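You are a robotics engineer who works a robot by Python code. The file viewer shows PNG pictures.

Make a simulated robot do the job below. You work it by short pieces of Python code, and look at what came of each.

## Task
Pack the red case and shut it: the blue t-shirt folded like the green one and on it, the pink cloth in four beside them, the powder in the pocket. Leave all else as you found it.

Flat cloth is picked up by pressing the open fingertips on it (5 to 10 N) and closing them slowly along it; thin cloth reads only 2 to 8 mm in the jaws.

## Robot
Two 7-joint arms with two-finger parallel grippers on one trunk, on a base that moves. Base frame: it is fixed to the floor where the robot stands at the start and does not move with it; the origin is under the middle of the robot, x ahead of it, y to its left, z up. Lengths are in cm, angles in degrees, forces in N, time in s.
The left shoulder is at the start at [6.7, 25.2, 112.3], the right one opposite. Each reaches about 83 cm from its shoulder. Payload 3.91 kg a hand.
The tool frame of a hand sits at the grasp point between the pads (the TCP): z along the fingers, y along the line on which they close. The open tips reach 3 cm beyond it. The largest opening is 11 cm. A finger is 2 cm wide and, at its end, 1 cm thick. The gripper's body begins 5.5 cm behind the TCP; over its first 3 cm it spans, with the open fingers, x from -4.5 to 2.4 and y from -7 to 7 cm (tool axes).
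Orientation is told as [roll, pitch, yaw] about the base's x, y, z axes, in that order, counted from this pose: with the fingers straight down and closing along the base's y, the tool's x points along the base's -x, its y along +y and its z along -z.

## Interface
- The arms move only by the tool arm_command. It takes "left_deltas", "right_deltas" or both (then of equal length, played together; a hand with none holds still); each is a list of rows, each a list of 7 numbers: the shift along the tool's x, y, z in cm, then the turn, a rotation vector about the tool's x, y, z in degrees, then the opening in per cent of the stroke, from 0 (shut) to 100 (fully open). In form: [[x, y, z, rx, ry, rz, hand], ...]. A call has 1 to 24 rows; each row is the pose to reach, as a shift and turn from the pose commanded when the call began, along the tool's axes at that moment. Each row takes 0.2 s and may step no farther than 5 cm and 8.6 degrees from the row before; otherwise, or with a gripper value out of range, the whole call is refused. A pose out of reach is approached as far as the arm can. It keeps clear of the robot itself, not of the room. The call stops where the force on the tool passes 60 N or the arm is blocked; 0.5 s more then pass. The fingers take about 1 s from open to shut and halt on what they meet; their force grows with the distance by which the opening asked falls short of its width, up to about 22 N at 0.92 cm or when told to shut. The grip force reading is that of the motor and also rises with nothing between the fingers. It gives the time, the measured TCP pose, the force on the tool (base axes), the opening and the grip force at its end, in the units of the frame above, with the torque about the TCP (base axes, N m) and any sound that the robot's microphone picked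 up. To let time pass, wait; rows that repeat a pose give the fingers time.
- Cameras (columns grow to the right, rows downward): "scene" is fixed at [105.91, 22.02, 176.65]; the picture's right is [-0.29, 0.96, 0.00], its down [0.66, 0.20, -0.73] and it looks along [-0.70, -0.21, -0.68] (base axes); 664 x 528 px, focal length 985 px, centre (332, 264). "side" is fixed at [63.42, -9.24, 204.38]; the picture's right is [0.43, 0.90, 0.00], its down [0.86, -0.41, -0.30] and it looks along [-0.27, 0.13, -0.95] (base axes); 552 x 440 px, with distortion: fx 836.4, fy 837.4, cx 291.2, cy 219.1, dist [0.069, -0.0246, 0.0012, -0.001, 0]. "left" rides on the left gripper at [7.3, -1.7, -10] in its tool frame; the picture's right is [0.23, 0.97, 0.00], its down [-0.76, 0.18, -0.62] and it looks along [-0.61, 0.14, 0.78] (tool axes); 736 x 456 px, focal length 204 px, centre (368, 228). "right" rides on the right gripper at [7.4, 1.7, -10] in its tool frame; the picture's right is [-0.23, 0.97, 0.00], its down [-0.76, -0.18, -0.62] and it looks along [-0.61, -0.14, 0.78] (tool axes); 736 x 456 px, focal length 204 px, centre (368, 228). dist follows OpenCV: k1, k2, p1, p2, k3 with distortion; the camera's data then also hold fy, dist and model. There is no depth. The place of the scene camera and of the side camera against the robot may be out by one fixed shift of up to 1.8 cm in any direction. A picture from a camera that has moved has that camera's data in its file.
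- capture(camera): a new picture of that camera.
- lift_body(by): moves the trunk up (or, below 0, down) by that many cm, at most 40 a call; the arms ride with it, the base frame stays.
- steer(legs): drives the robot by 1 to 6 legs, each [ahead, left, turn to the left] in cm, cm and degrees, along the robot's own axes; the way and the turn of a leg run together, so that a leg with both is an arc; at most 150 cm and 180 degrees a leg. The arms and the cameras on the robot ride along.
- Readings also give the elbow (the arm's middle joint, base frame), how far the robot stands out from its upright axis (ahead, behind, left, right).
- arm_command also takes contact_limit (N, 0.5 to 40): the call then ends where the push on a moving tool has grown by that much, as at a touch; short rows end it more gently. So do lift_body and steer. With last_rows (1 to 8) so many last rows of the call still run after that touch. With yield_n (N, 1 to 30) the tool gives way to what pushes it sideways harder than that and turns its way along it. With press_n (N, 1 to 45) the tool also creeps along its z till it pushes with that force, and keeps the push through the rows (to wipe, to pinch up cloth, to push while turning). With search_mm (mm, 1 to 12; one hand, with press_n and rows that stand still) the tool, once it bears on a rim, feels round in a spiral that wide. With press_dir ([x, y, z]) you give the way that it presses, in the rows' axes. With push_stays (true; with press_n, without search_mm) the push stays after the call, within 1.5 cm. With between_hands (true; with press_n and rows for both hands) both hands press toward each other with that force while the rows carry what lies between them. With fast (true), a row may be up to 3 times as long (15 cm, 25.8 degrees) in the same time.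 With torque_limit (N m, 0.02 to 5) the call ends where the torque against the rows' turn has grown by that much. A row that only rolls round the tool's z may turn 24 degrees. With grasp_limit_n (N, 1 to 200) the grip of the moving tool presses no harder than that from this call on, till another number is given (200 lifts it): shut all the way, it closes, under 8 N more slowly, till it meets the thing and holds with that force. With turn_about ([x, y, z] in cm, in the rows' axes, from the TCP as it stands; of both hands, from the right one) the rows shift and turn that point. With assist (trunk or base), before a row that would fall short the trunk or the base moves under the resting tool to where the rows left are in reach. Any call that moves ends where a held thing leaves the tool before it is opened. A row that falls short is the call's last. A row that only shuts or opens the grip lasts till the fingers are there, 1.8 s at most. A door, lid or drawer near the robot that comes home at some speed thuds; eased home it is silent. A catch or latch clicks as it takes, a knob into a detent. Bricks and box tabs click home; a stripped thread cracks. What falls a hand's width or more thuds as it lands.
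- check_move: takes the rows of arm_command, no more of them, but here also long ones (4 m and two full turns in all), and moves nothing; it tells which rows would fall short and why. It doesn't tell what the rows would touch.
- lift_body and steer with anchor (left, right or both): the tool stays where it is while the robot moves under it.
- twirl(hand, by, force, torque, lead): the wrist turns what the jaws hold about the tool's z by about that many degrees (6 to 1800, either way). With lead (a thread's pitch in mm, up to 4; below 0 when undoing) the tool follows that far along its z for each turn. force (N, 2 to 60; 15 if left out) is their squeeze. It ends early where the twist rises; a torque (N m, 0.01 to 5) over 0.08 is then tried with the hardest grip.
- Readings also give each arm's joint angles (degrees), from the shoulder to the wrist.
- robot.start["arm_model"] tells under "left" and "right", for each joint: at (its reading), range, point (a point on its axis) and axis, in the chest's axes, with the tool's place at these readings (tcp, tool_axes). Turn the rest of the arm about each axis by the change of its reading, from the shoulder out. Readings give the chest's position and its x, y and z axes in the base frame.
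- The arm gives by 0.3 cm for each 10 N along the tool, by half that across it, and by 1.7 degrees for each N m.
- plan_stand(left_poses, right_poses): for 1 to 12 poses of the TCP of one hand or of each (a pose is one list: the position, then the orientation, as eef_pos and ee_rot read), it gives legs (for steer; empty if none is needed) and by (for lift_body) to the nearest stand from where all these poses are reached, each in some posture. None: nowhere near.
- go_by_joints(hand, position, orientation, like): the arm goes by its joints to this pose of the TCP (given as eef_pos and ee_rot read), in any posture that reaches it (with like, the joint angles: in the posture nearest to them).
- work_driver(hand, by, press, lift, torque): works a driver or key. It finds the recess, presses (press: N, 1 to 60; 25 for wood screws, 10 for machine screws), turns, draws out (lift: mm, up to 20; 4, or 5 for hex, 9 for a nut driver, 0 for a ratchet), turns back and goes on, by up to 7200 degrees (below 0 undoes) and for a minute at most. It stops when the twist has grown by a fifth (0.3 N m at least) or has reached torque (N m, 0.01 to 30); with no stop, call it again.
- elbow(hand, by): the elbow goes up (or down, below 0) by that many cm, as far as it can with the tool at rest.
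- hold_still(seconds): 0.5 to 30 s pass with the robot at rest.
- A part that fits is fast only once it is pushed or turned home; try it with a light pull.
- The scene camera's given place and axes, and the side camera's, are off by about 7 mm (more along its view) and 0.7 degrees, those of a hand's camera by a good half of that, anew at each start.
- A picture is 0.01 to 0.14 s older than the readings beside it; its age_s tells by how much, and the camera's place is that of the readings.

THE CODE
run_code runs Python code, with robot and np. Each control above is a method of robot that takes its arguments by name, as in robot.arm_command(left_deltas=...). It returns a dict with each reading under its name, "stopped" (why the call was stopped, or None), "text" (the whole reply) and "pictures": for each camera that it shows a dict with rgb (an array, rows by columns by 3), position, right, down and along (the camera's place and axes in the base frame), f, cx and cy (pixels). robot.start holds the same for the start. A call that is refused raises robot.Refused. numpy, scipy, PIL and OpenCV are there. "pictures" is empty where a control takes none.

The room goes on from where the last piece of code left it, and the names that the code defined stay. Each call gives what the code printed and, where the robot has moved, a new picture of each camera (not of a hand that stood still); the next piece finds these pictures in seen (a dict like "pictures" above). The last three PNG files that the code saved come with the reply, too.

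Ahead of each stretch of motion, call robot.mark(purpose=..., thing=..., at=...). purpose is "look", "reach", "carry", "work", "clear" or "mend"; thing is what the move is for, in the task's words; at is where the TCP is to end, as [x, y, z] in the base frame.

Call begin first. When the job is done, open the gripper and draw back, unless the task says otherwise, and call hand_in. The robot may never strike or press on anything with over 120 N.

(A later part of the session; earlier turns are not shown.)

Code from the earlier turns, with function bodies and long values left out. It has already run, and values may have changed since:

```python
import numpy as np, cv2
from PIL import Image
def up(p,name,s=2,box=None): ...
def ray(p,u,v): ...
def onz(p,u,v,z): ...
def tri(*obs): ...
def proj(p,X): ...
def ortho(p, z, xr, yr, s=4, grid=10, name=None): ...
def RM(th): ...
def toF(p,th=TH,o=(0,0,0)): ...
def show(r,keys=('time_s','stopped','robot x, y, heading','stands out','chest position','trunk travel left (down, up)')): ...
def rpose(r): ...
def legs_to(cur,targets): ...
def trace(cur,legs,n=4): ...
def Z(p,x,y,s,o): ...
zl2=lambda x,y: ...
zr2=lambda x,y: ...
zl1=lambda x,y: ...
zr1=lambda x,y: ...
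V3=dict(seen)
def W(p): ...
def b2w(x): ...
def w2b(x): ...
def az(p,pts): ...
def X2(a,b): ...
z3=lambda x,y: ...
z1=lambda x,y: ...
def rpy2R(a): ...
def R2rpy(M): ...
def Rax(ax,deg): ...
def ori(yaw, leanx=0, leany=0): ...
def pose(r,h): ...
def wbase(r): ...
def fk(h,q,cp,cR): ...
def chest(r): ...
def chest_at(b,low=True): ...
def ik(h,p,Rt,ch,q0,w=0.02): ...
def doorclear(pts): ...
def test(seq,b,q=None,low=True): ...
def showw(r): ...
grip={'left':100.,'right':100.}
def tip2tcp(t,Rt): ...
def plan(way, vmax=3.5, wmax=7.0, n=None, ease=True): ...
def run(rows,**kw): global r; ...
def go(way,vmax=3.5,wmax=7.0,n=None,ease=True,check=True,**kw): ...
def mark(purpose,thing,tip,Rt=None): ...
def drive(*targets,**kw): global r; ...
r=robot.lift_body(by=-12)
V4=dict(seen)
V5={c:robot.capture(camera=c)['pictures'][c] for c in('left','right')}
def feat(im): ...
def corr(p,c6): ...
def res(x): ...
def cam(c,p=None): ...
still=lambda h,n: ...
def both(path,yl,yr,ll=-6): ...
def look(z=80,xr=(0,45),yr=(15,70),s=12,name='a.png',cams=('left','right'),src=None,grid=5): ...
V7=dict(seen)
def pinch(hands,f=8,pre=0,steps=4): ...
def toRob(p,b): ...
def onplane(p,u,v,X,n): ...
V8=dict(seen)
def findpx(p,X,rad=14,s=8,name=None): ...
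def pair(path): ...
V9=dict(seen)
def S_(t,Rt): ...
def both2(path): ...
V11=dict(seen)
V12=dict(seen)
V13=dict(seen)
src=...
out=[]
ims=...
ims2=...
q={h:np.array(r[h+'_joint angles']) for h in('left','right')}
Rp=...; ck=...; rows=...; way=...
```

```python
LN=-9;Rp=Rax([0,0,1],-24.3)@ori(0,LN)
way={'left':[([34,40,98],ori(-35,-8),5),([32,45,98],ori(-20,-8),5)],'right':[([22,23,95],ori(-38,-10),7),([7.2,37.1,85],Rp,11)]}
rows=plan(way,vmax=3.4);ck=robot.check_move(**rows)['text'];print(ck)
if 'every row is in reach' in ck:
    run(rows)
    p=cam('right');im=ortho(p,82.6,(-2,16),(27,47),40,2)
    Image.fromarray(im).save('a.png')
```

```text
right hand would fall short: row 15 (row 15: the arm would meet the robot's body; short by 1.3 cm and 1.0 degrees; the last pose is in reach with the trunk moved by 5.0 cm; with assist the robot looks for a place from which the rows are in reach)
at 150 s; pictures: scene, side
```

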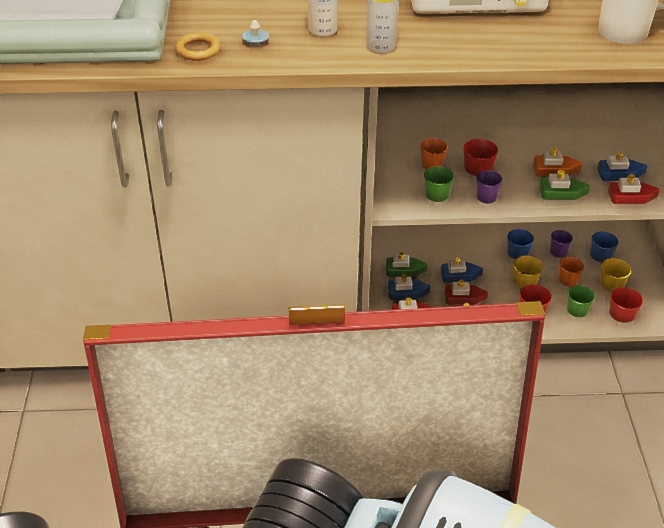

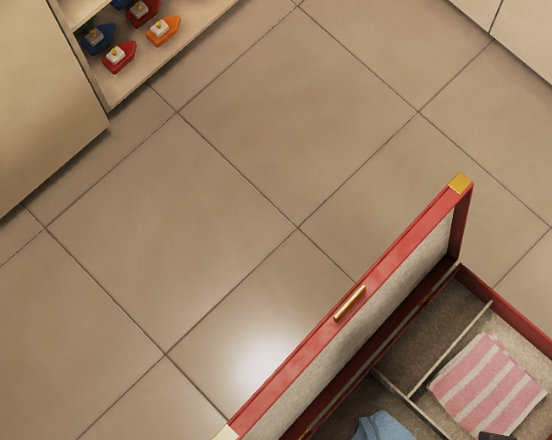

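```python
LN=-6;Rp=Rax([0,0,1],-24.3)@ori(0,LN)
way={'left':[([34,40,98],ori(-35,-8),5),([32,45,98],ori(-20,-8),5)],'right':[([22,23,95],ori(-38,-9),7),([7.8,36.8,85],Rp,11)]}
rows=plan(way,vmax=3.4);ck=robot.check_move(**rows)['text'];print(ck)
if 'every row is in reach' in ck:
    run(rows)
    p=cam('right');im=ortho(p,82.6,(-2,16),(27,47),40,2)
    Image.fromarray(im).save('a.png')
```

```text
every row is in reach
t 154.0 stopped None base [-18.2  23.4  -0.1]
left [ 31.49  44.97 101.04] tip [31.91 44.98 98.07] [  3.   -7.6 -20.1] F [ 0.  -0.2  0.4] gap 4.9 0.0 elb [ 13.  71. 113.] [117.0, 47.2, -75.6, 111.5, 86.9, -99.6, 43.4]
right [ 7.47 36.91 88.  ] tip [ 7.77 36.79 85.02] [  0.3  -6.  -24.4] F [-0.1 -0.2  0.3] gap 10.79 0.2 elb [ 19.  10. 108.] [110.8, -16.3, -95.7, 105.3, -101.1, 93.2, -33.7]
  > left joints allow a turn about the tool's z of: [210.0, -130.0]
  > right joints allow a turn about the tool's z of: [210.0, -10.0]
  > stops so far: 1
at 154 s; pictures: scene, right, left, side, a.png
```

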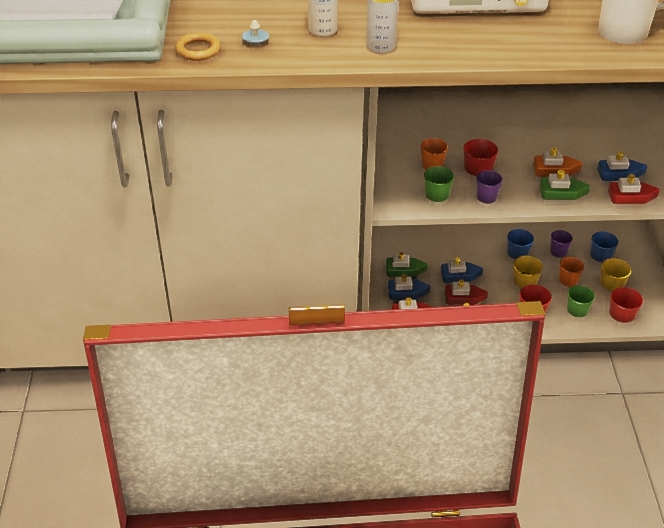

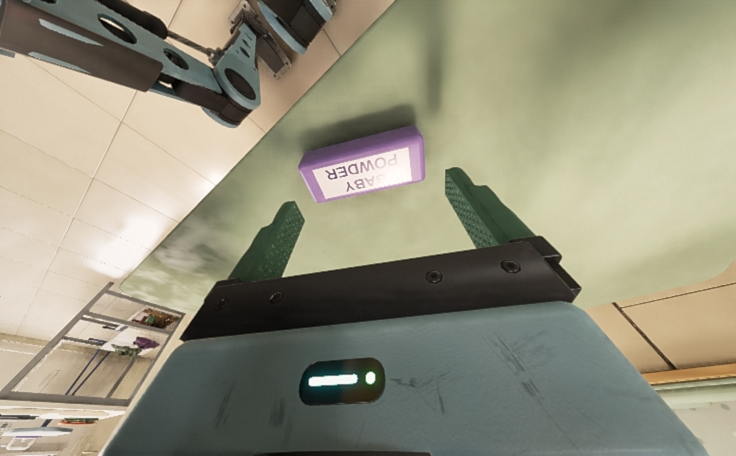

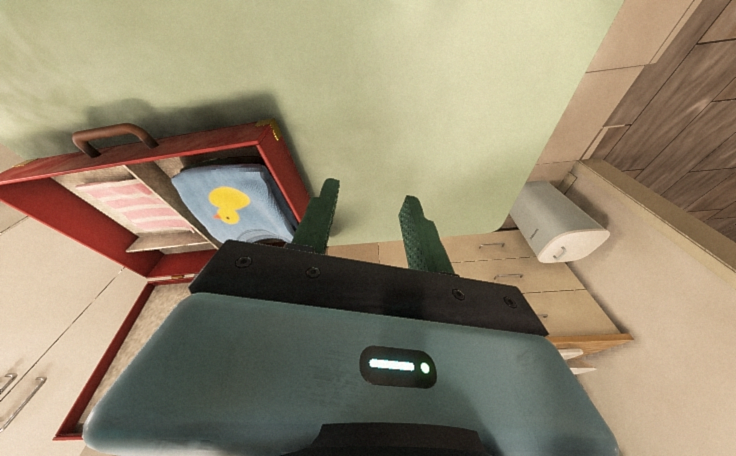

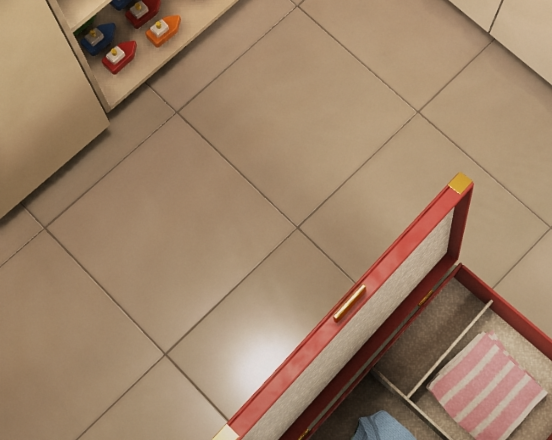

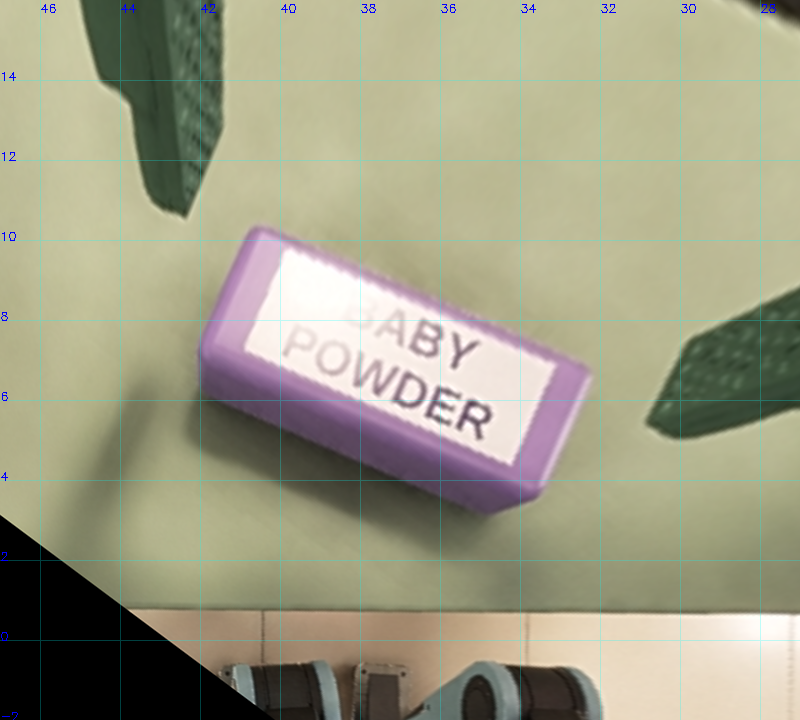

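```python
Rp=Rax([0,0,1],-23.8)@ori(0,LN)
go({'right':[([7.1,37.03,83],Rp,11),([7.1,37.03,80.7],Rp,11)]},vmax=1.4)
run({'right_deltas':[[0,0,0,0,0,0,0]]*2},grasp_limit_n=10)
```

```text
rows 6
check: every row is in reach
t 155.6 stopped None base [-18.2  23.4  -0.1]
left [ 31.49  44.93 101.02] tip [31.92 44.94 98.05] [  3.   -7.6 -20.2] F [-0.2  0.2  0.3] gap 4.9 0.1 elb [ 13.  71. 113.] [116.9, 47.1, -75.8, 111.5, 86.8, -99.4, 43.4]
right [ 6.73 37.1  83.62] tip [ 7.03 36.95 80.64] [ -0.2  -6.3 -23.9] F [-0.1 -0.2  0.2] gap 10.79 0.1 elb [ 18.  10. 104.] [103.5, -16.8, -99.6, 103.3, -107.9, 93.3, -34.7]
  > right joints allow a turn about the tool's z of: [220.0, -20.0]
  > stops so far: 1
t 156.8 stopped None base [-18.2  23.4  -0.1]
left [ 31.5   44.94 101.04] tip [31.92 44.95 98.07] [  3.   -7.6 -20.2] F [-0.2  0.3  0.2] gap 4.9 0.1 elb [ 13.  71. 113.] [116.9, 47.2, -75.7, 111.5, 86.8, -99.4, 43.4]
right [ 6.76 37.09 83.65] tip [ 7.03 36.95 80.67] [ -0.4  -5.8 -23.9] F [-0.  -0.1  0.2] gap 9.96 8.6 elb [ 18.  10. 104.] [103.5, -16.7, -99.4, 103.1, -107.6, 93.2, -35.0]
  > right joints allow a turn about the tool's z of: [220.0, -20.0]
  > stops so far: 1
at 157 s; pictures: scene, right, side
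```

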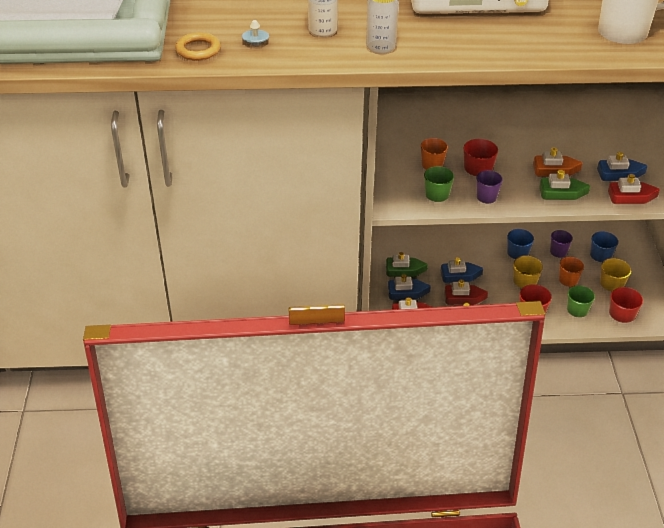

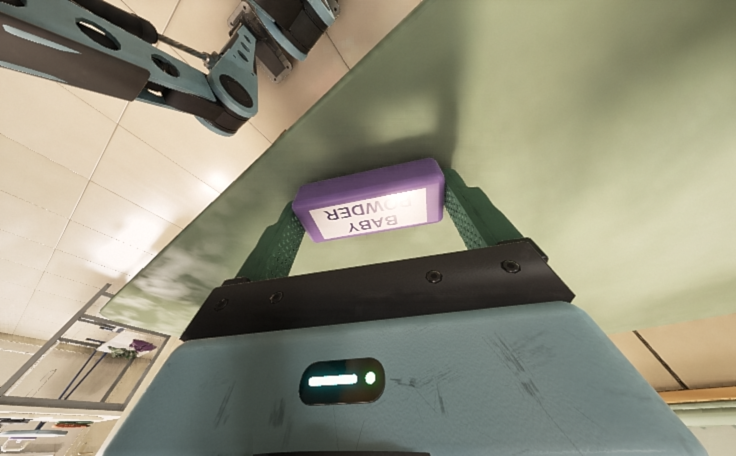

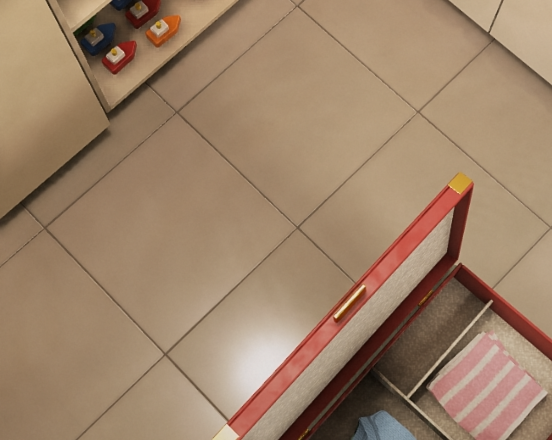

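```python
mark('carry','powder',[53.3,1.2,81.2])
Rq=lambda y:Rax([0,0,1],y)@ori(0,LN)
way={'right':[([8.6,36.3,83.5],Rq(-23.8),0),([20,25,90.5],Rq(-17),0),([38,9,91.5],Rq(-6),0),([50,2,90],Rq(0),0),([53,1.2,87.3],Rq(1.5),0)]}
rows=plan(way,vmax=3.6);ck=robot.check_move(**rows)['text'];print(len(rows['right_deltas']),ck)
if 'every row is in reach' in ck:
    run(rows);look(84.6,(44,62),(-12,16),22,cams=('right','side'),grid=2)
```

```text
20 every row is in reach
t 159.2 stopped stopped in row 8 (right hand): the held thing left the tool; the commanded pose is now the measured one base [-18.2  23.4  -0.1]
left [ 31.54  44.96 101.03] tip [31.96 44.97 98.06] [  3.   -7.6 -20.2] F [-0.  -0.3 -0.2] gap 4.9 0.1 elb [ 13.  71. 113.] [116.8, 47.2, -75.7, 111.4, 86.8, -99.4, 43.3]
right [21.76 23.21 93.72] tip [22.07 23.13 90.74] [  0.1  -6.1 -15.4] F [ 0.1 -0.3  0. ] gap 7.97 0.1 elb [ 21.  -7. 111.] [114.3, 13.5, -86.3, 112.4, -97.7, 96.3, -66.5]
  > right joints allow a turn about the tool's z of: [240.0, -100.0]
  > heard: thud
  > stops so far: 1
  > stopped in row 8 (right hand): the held thing left the tool; the commanded pose is now the measured one
at 159 s; pictures: scene, right, side, a.png
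```

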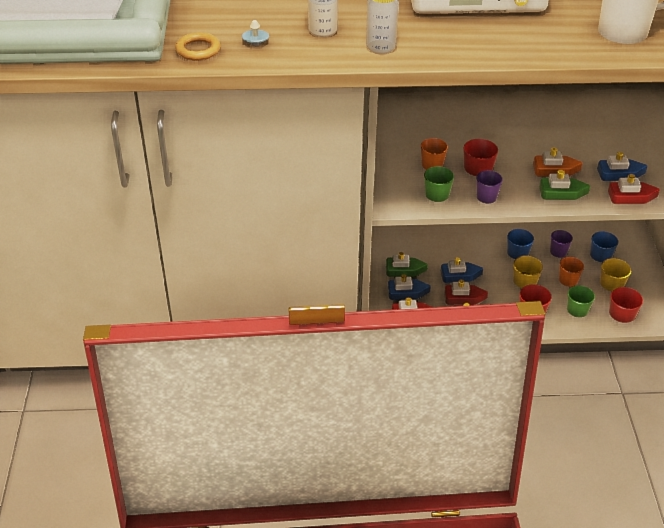

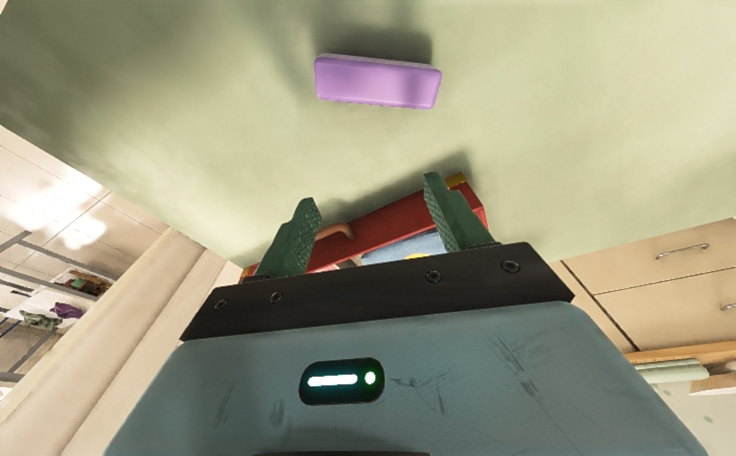

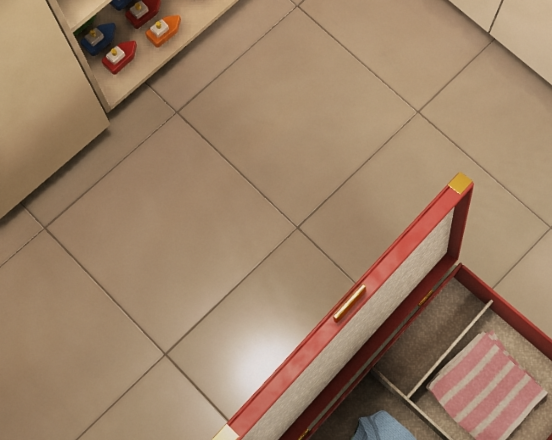

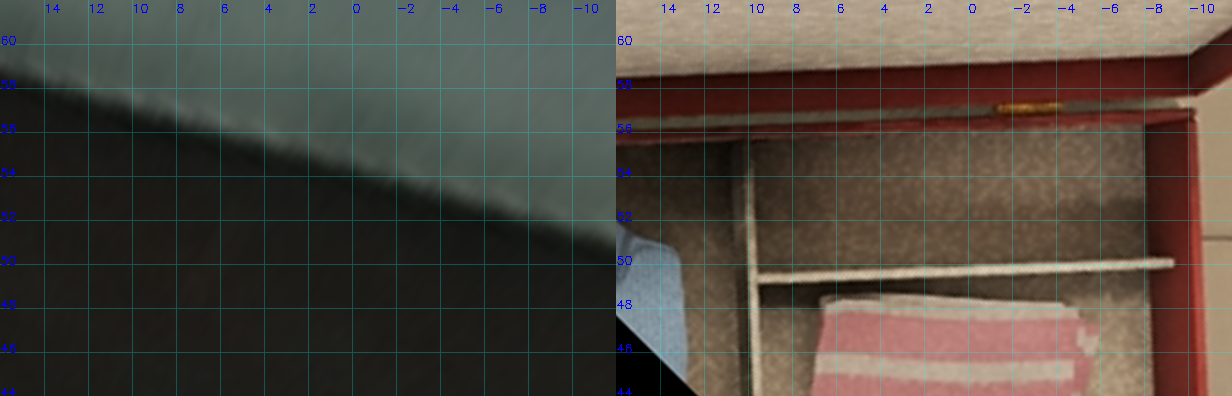

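```python
V14=dict(seen);p=cam('right',V14['right'])
Image.fromarray(np.hstack([ortho(p,z,(6,26),(16,38),30,2) for z in(83.6,)])).save('a.png')
up(V14['right'],'b.png',6,(290,20,470,130))
print(r['text'])
```

```text
time_s: 159.2
left_eef_pos: [87.97, -16.83, 101.03]
left_ee_rot: [3.0, -7.6, 179.1]
left_force: [-0.1, 0.3, -0.2]
left_wrist_torque: [-0.03, 0.0, 0.01]
left_finger_gap: 4.9
left_grasp_force: 0.1
left_joint angles: [116.8, 47.2, -75.7, 111.4, 86.8, -99.4, 43.3]
left_elbow: [113.61, -35.09, 112.81]
right_eef_pos: [90.01, 6.93, 93.72]
right_ee_rot: [0.1, -6.1, -176.1]
right_force: [-0.2, 0.2, 0.0]
right_wrist_torque: [-0.02, -0.02, 0.0]
right_finger_gap: 7.97
right_grasp_force: 0.1
right_joint angles: [114.3, 13.5, -86.3, 112.4, -97.7, 96.3, -66.5]
right_elbow: [80.29, 35.59, 110.61]
right joints allow a turn about the tool's z of: [240.0, -100.0]
trunk travel left (down, up): [-38.9, 12.6]
robot x, y, heading: [127.8, 19.98, -160.8]
stands out: [54.0, 30.0, 55.0, 36.0]
chest position: [122.99, 18.63, 113.39]
chest axes: [[-0.8351, -0.2906, -0.4671], [0.3285, -0.9445, 0.0002], [-0.4412, -0.1533, 0.8842]]
heard: thud
stops so far: 1
stopped in row 8 (right hand): the held thing left the tool; the commanded pose is now the measured one
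at 159 s; pictures: a.png, b.png
```

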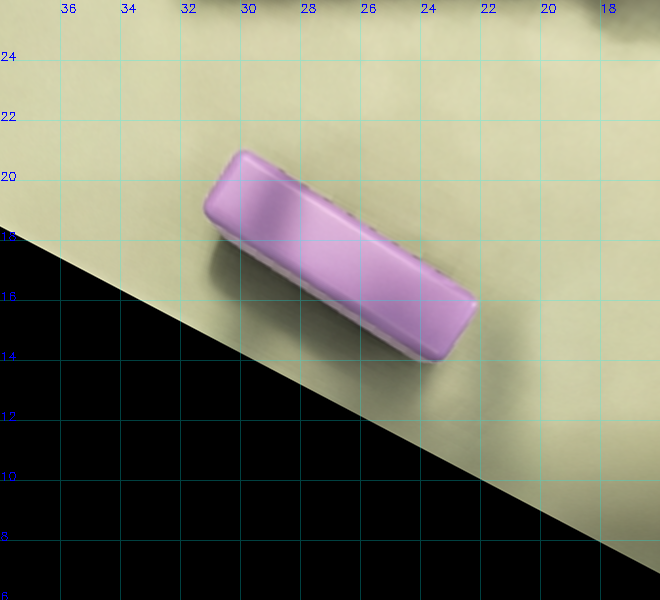

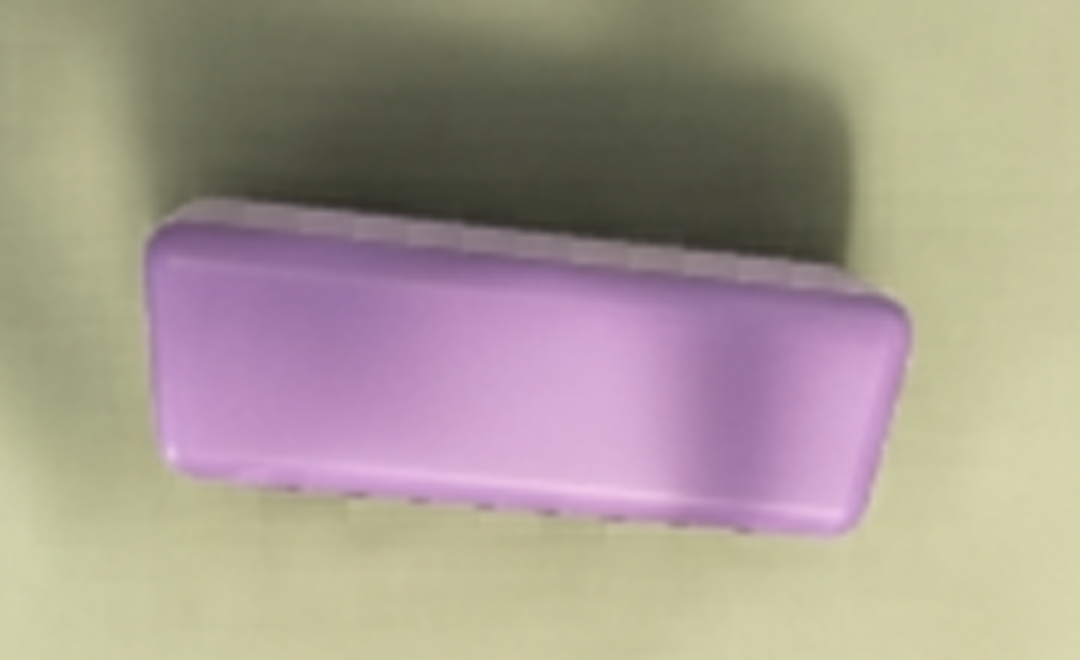

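```python
mark('mend','powder',[17.4,26.7,80.5])
grip['right']=r['right_finger_gap']/11*100
Rp=Rq(-32.7)
go({'right':[([17.7,26.55,86.5],Rp,11),([17.45,26.7,84.2],Rp,11)]},vmax=2.2)
look(83.3,(8,28),(16,38),30,cams=('right',),grid=2)
```

```text
rows 7
check: every row is in reach
t 161.3 stopped None base [-18.2  23.4  -0.1]
left [ 31.52  44.98 101.04] tip [31.95 44.99 98.07] [  3.   -7.6 -20.2] F [-0.1 -0.3 -0.2] gap 4.9 0.0 elb [ 13.  71. 113.] [116.8, 47.2, -75.7, 111.4, 86.8, -99.4, 43.3]
right [17.19 26.86 87.16] tip [17.45 26.69 84.18] [ -0.2  -6.  -32.7] F [ 0.1 -0.   0. ] gap 10.95 0.0 elb [ 21.  -2. 106.] [107.7, 5.4, -92.8, 111.5, -104.6, 95.0, -41.3]
  > right joints allow a turn about the tool's z of: [220.0, -130.0]
  > stops so far: 1
at 161 s; pictures: scene, right, side, a.png
```

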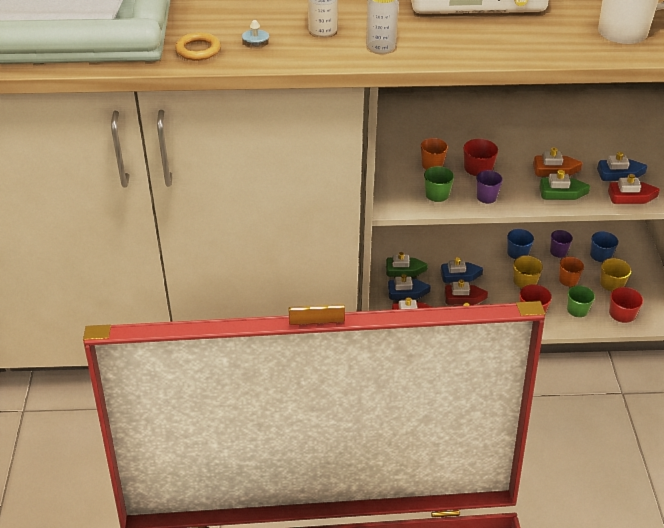

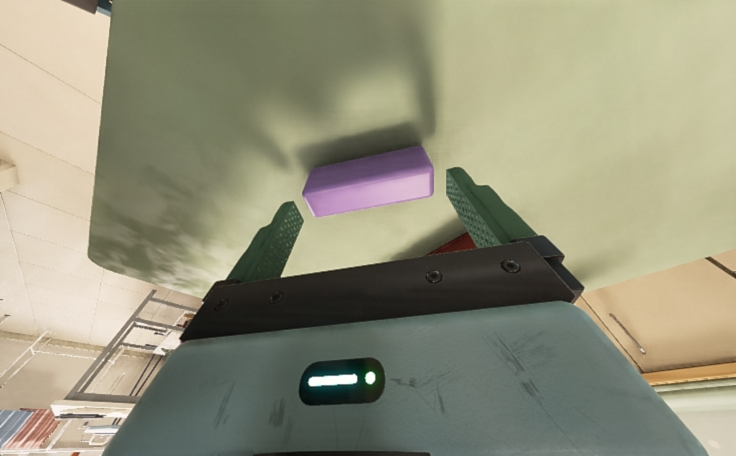

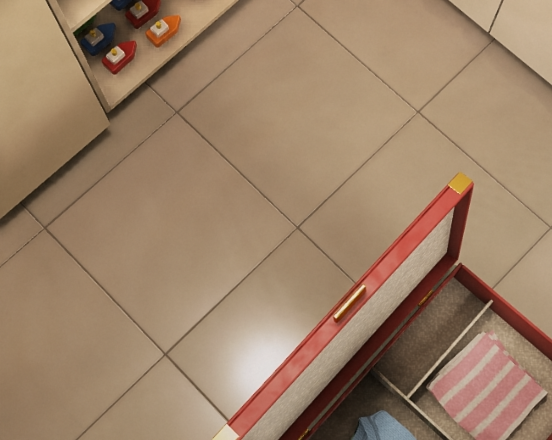

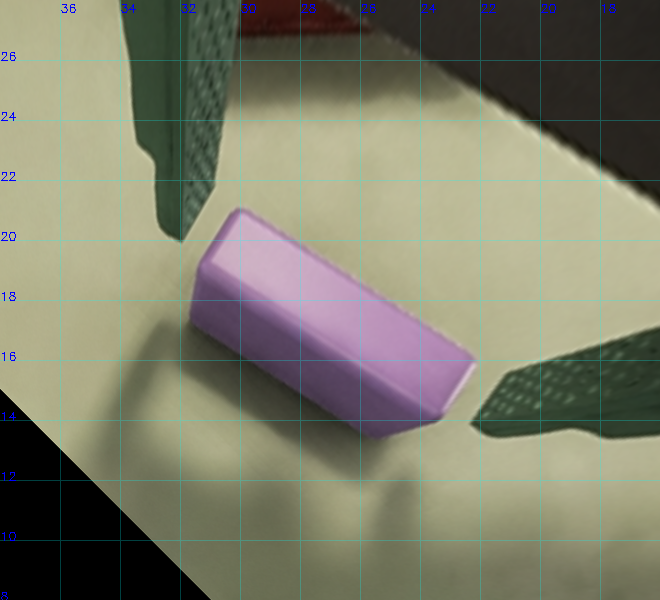

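```python
go({'right':[([17.65,26.65,80.5],Rp,11)]},vmax=1.4,check=False)
run({'right_deltas':[[0,0,0,0,0,0,0]]*4},grasp_limit_n=15)
mark('carry','powder',[53.3,1.2,81.2])
go({'right':[([17.8,26.5,83],Rp,0)]},vmax=1.0,check=False)
```

```text
rows 5
t 162.6 stopped None base [-18.2  23.4  -0.1]
left [ 31.53  44.97 101.03] tip [31.96 44.98 98.06] [  3.   -7.6 -20.2] F [-0.2 -0.2 -0.2] gap 4.9 0.0 elb [ 13.  71. 113.] [116.8, 47.2, -75.7, 111.4, 86.8, -99.4, 43.3]
right [17.41 26.82 83.49] tip [17.66 26.66 80.51] [  0.1  -5.8 -32.7] F [-0.1  0.   0.2] gap 10.95 0.1 elb [ 21.  -3. 104.] [104.7, 5.7, -96.2, 109.8, -108.9, 91.7, -42.3]
  > right joints allow a turn about the tool's z of: [220.0, -130.0]
  > stops so far: 1
t 164.0 stopped None base [-18.2  23.4  -0.1]
left [ 31.52  44.98 101.03] tip [31.95 44.99 98.06] [  3.   -7.6 -20.2] F [-0.1 -0.3 -0.2] gap 4.9 0.1 elb [ 13.  71. 113.] [116.8, 47.2, -75.7, 111.4, 86.8, -99.4, 43.3]
right [17.4  26.84 83.5 ] tip [17.66 26.68 80.52] [  0.1  -5.8 -32.7] F [-0.1  0.1  0.2] gap 9.96 13.1 elb [ 21.  -3. 104.] [104.6, 5.7, -96.2, 109.8, -108.9, 91.7, -42.3]
  > right joints allow a turn about the tool's z of: [220.0, -130.0]
  > stops so far: 1
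rows 5
t 165.3 stopped None base [-18.2  23.4  -0.1]
left [ 31.53  44.99 101.03] tip [31.95 45.   98.06] [  3.   -7.6 -20.2] F [-0.2 -0.2 -0.2] gap 4.9 0.1 elb [ 13.  71. 113.] [116.8, 47.2, -75.7, 111.4, 86.8, -99.4, 43.3]
right [17.53 26.7  86.02] tip [17.8  26.53 83.04] [  0.1  -6.2 -32.6] F [ 0.1  0.1 -0.6] gap 9.96 13.1 elb [ 21.  -3. 106.] [106.9, 5.8, -93.9, 111.1, -106.2, 93.8, -41.9]
  > right joints allow a turn about the tool's z of: [220.0, -130.0]
  > stops so far: 1
at 165 s; pictures: scene, right, side
```

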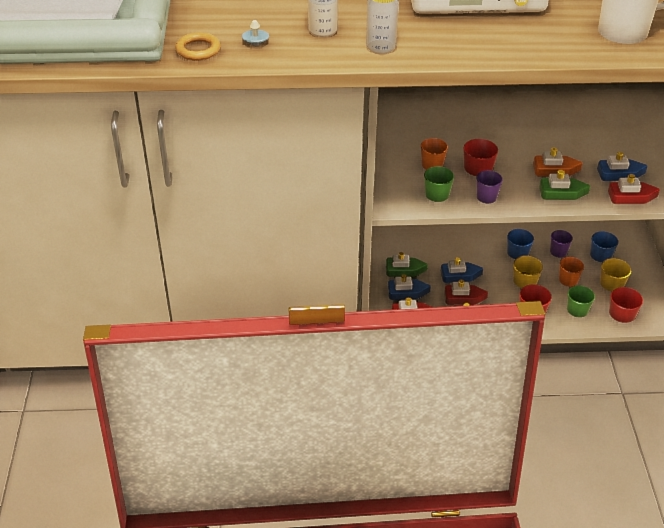

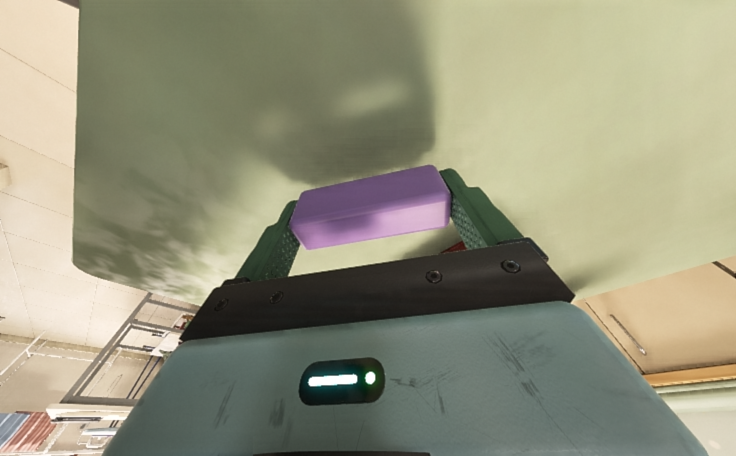

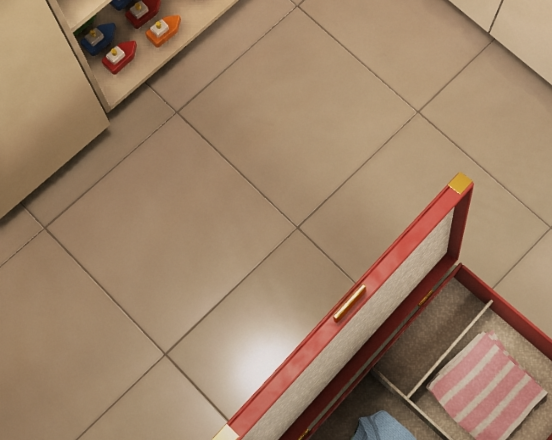

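```python
A=seen['right']['rgb'].copy()
go({'right':[([20,21,87],Rq(-26),0),([27,9,89],Rq(-13),0)]},vmax=2.4,wmax=3.5)
B=robot.capture(camera='right')['pictures']['right']['rgb']
up(np.hstack([A[140:280,260:490],B[140:280,260:490]]),'a.png',3)
```

```text
rows 11
check: every row is in reach
t 167.9 stopped None base [-18.2  23.4  -0.1]
left [ 31.52  44.98 101.03] tip [31.95 44.99 98.06] [  3.   -7.6 -20.2] F [-0.2 -0.2 -0.1] gap 4.9 0.1 elb [ 13.  71. 113.] [116.8, 47.2, -75.7, 111.4, 86.8, -99.4, 43.3]
right [26.59  8.96 91.98] tip [26.91  8.89 89.  ] [  0.   -6.2 -13.1] F [-0.1  0.  -0.6] gap 9.96 13.3 elb [ 16. -20. 110.] [113.3, 38.0, -87.7, 118.5, -99.6, 91.6, -86.9]
  > right joints allow a turn about the tool's z of: [260.0, -80.0]
  > stops so far: 1
at 168 s; pictures: scene, right, side, a.png
```

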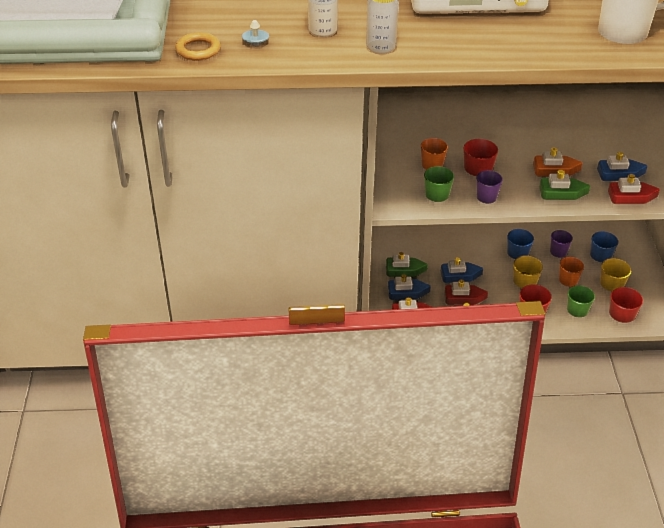

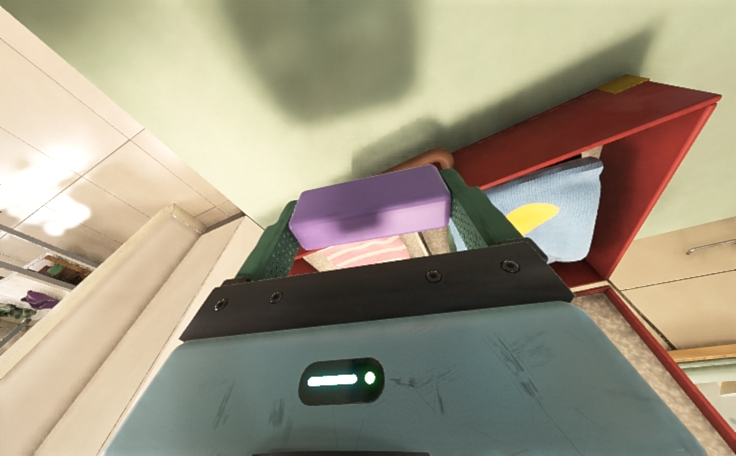

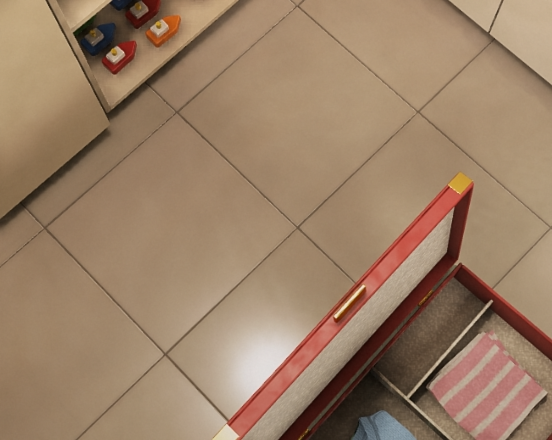

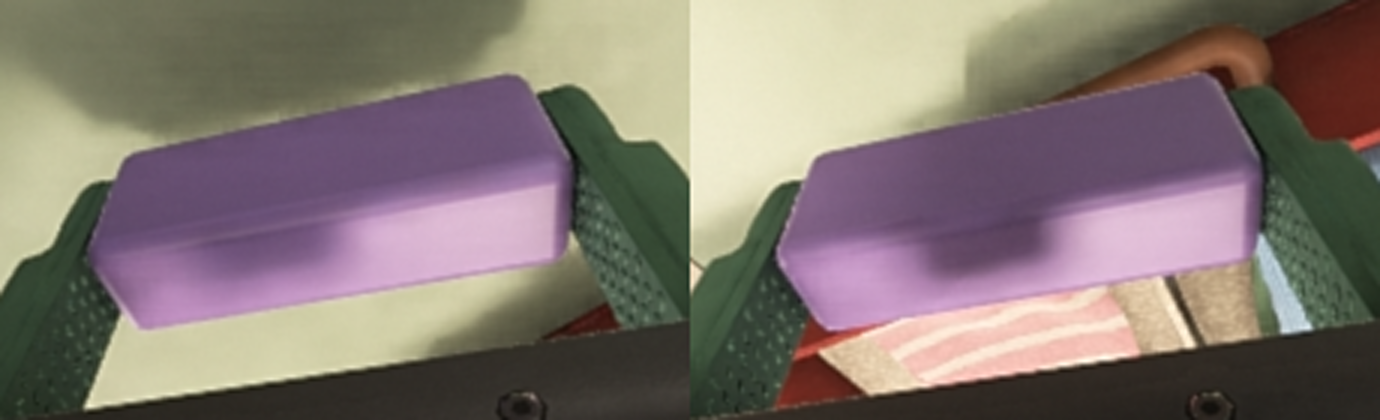

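```python
go({'right':[([38,3.5,89.3],Rq(-5),0),([49.5,1.4,88.5],Rq(0),0),([53.1,1.2,86.3],Rq(1.5),0)]},vmax=2.4,wmax=3.5)
look(84.6,(44,62),(-12,16),22,cams=('right','side'),grid=2)
```

```text
rows 14
check: every row is in reach
t 171.1 stopped None base [-18.2  23.4  -0.1]
left [ 31.53  44.98 101.03] tip [31.96 44.99 98.06] [  3.   -7.6 -20.2] F [ 0.1 -0.1 -0.1] gap 4.9 0.1 elb [ 13.  71. 113.] [116.9, 47.2, -75.7, 111.4, 86.8, -99.5, 43.3]
right [52.85  1.24 89.16] tip [53.15  1.25 86.17] [ 0.1 -5.7  1.3] F [ 0.  -0.2 -0.4] gap 9.96 12.4 elb [ 21.  -7. 110.] [112.8, 14.0, -86.5, 35.8, -96.6, 82.0, -159.6]
  > right joints allow a turn about the tool's z of: [330.0, -10.0]
  > stops so far: 1
at 171 s; pictures: scene, right, side, a.png
```

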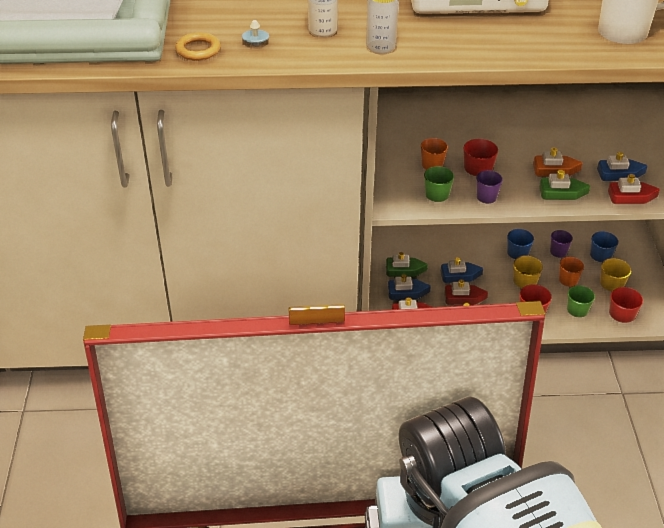

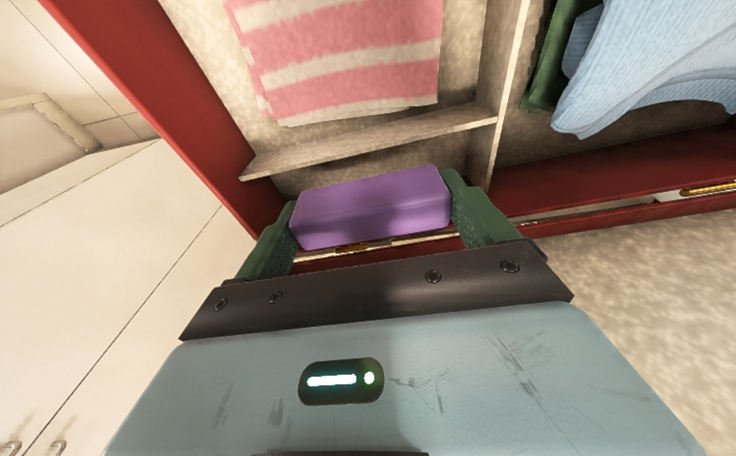

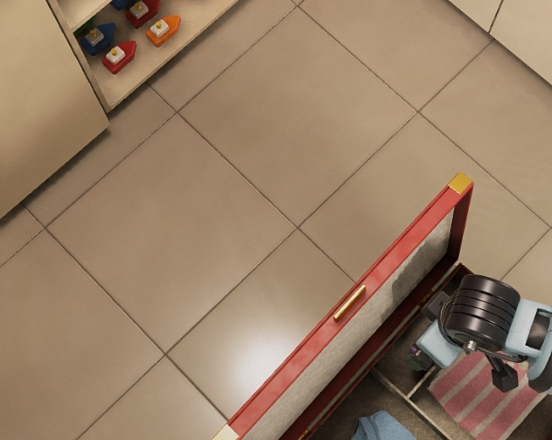

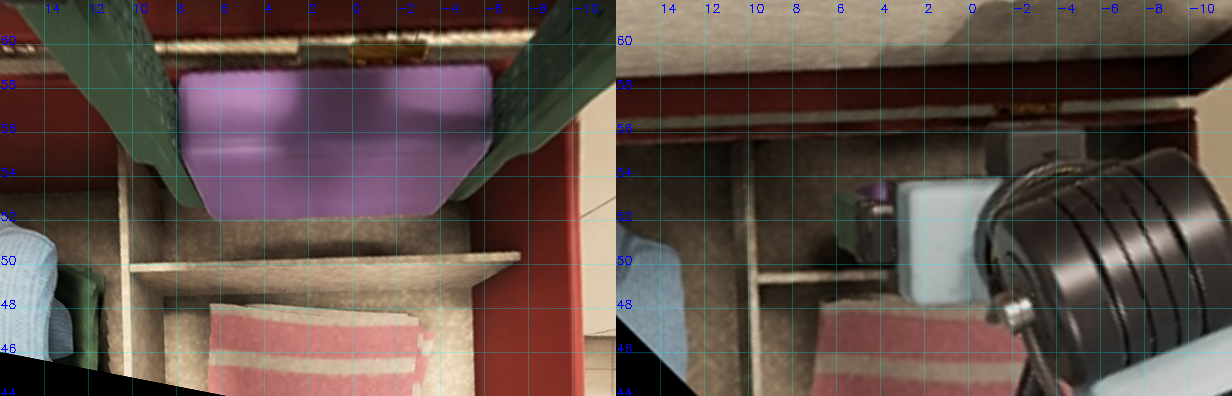

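```python
go({'right':[([53.2,1.2,82.2],Rq(1.5),0)]},vmax=1.6)
go({'right':[([53.2,1.2,80.5],Rq(1.5),0)]},n=6,ease=False,check=False,contact_limit=2.5)
```

```text
rows 5
check: every row is in reach
t 172.5 stopped None base [-18.2  23.4  -0.1]
left [ 31.53  44.98 101.03] tip [31.96 44.99 98.06] [  3.   -7.6 -20.2] F [-0.  -0.1  0. ] gap 4.9 0.0 elb [ 13.  71. 113.] [116.9, 47.2, -75.7, 111.4, 86.8, -99.4, 43.3]
right [52.87  1.18 85.15] tip [53.19  1.19 82.17] [-0.  -6.2  1.9] F [ 0.1  0.1 -0.7] gap 9.96 12.4 elb [ 21.  -7. 108.] [109.4, 13.2, -87.1, 33.9, -97.4, 77.8, -160.9]
  > right joints allow a turn about the tool's z of: [330.0, -10.0]
  > stops so far: 1
rows 6
t 174.2 stopped stopped in row 6 (right hand): the force on the tool changed by as much as was asked; the commanded pose now lies on the row's line, as far along as the tool got base [-18.2  23.4  -0.1]
left [ 31.52  44.98 101.02] tip [31.95 44.99 98.05] [  3.   -7.6 -20.2] F [-0.1 -0.1 -0.1] gap 4.9 0.0 elb [ 13.  71. 113.] [116.9, 47.2, -75.7, 111.4, 86.8, -99.5, 43.3]
right [52.86  1.21 84.19] tip [53.18  1.22 81.21] [ 0.  -6.2  1.3] F [ 0.1 -0.3  0.3] gap 9.96 12.8 elb [ 21.  -6. 107.] [108.5, 12.4, -87.2, 32.3, -97.5, 76.9, -161.1]
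  > right joints allow a turn about the tool's z of: [330.0, -10.0]
  > stops so far: 1
  > stopped in row 6 (right hand): the force on the tool changed by as much as was asked; the commanded pose now lies on the row's line, as far along as the tool got
at 174 s; pictures: scene, right, side
```

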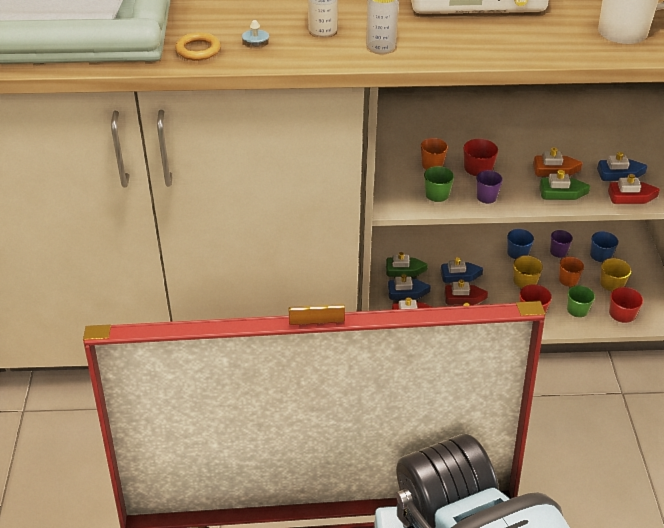

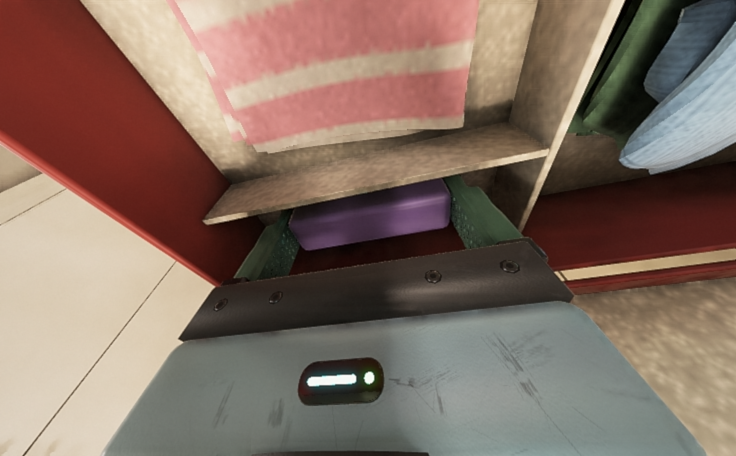

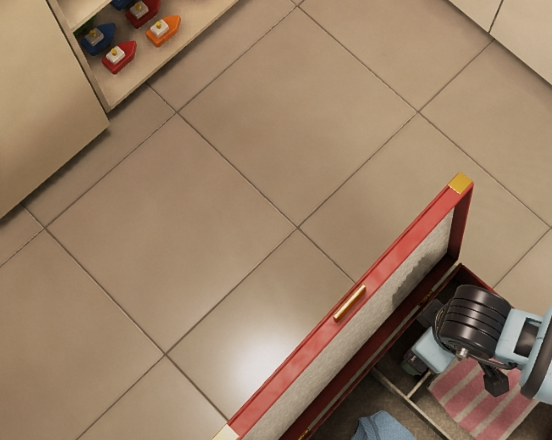

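```python
mark('clear','powder',[52.7,1.2,88])
run({'right_deltas':[[0,0,0,0,0,0,100]]})
mark('reach','lid of the red case',[58.5,11.7,117.3])
RL=lambda ln:Rax([0,0,1],1.3)@ori(0,ln)
way={'right':[([52.8,1.2,87],RL(-7),11),([50,4,97],RL(-20),10),([52,9,111],RL(-40),9),([58.5,11.7,117.3],RL(-50),8.5)]}
rows=plan(way,vmax=3.2);ck=robot.check_move(**rows)['text'];print(len(rows['right_deltas']),ck)
if 'every row is in reach' in ck: run(rows,grasp_limit_n=200)
```

```text
t 174.7 stopped None base [-18.2  23.4  -0.1]
left [ 31.52  44.98 101.03] tip [31.95 44.99 98.06] [  3.   -7.6 -20.2] F [ 0.   0.  -0.1] gap 4.9 0.0 elb [ 13.  71. 113.] [116.9, 47.2, -75.7, 111.4, 86.8, -99.4, 43.3]
right [52.86  1.21 84.19] tip [53.18  1.22 81.21] [ 0.  -6.2  1.3] F [ 0.1 -0.3  0.3] gap 10.96 0.0 elb [ 21.  -6. 107.] [108.5, 12.4, -87.2, 32.3, -97.5, 76.9, -161.1]
  > right joints allow a turn about the tool's z of: [330.0, -10.0]
  > stops so far: 1
15 every row is in reach
t 178.5 stopped None base [-18.2  23.4  -0.1]
left [ 31.53  44.97 101.03] tip [31.96 44.98 98.06] [  3.   -7.6 -20.2] F [ 0.   0.1 -0.1] gap 4.9 0.1 elb [ 13.  71. 113.] [116.9, 47.2, -75.7, 111.4, 86.8, -99.4, 43.3]
right [ 56.41  11.71 119.15] tip [ 58.71  11.75 117.21] [ -0.3 -49.8   1.5] F [0.2 0.  0.1] gap 8.42 0.0 elb [ 20.  -8. 122.] [133.7, 15.3, -82.5, 60.6, -117.5, 72.0, -133.8]
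  > right joints allow a turn about the tool's z of: [320.0, -40.0]
  > stops so far: 1
at 179 s; pictures: scene, right, side
```

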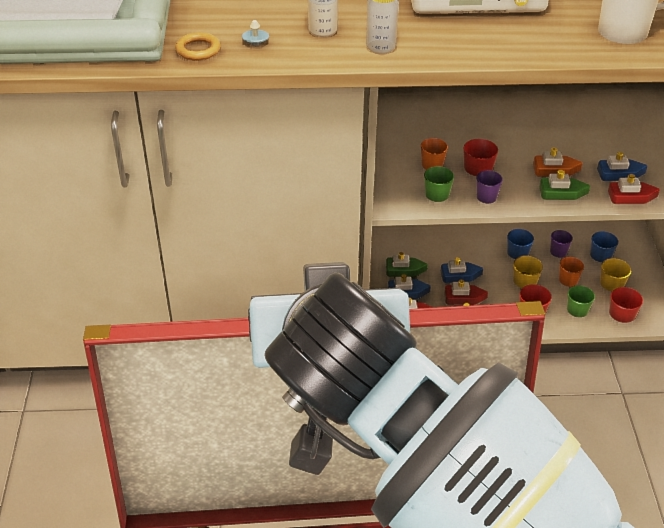

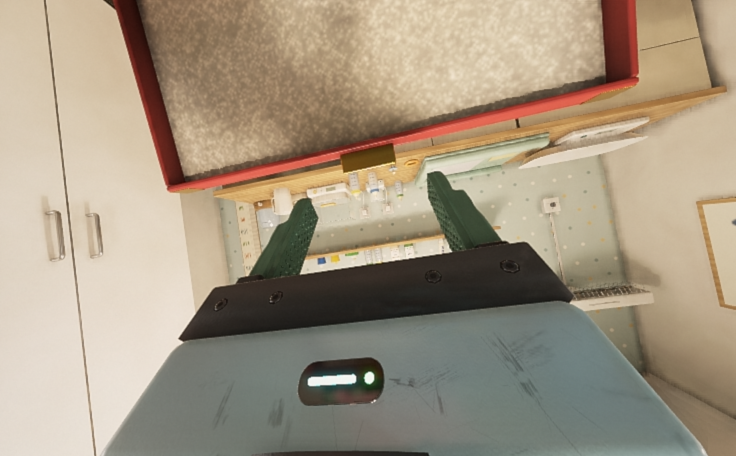

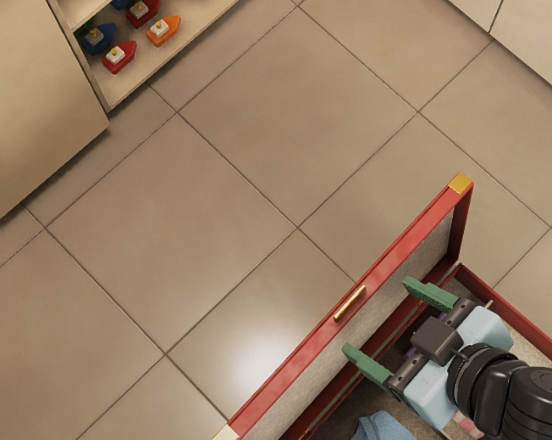

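```python
V15=dict(seen)
up(V15['right'],'a.png',8,(290,120,460,220));up(V15['side'],'b.png',7,(310,260,470,400));up(V9['right'],'c.png',8,(620,190,736,310))
```

```text
at 179 s; pictures: a.png, b.png, c.png
```

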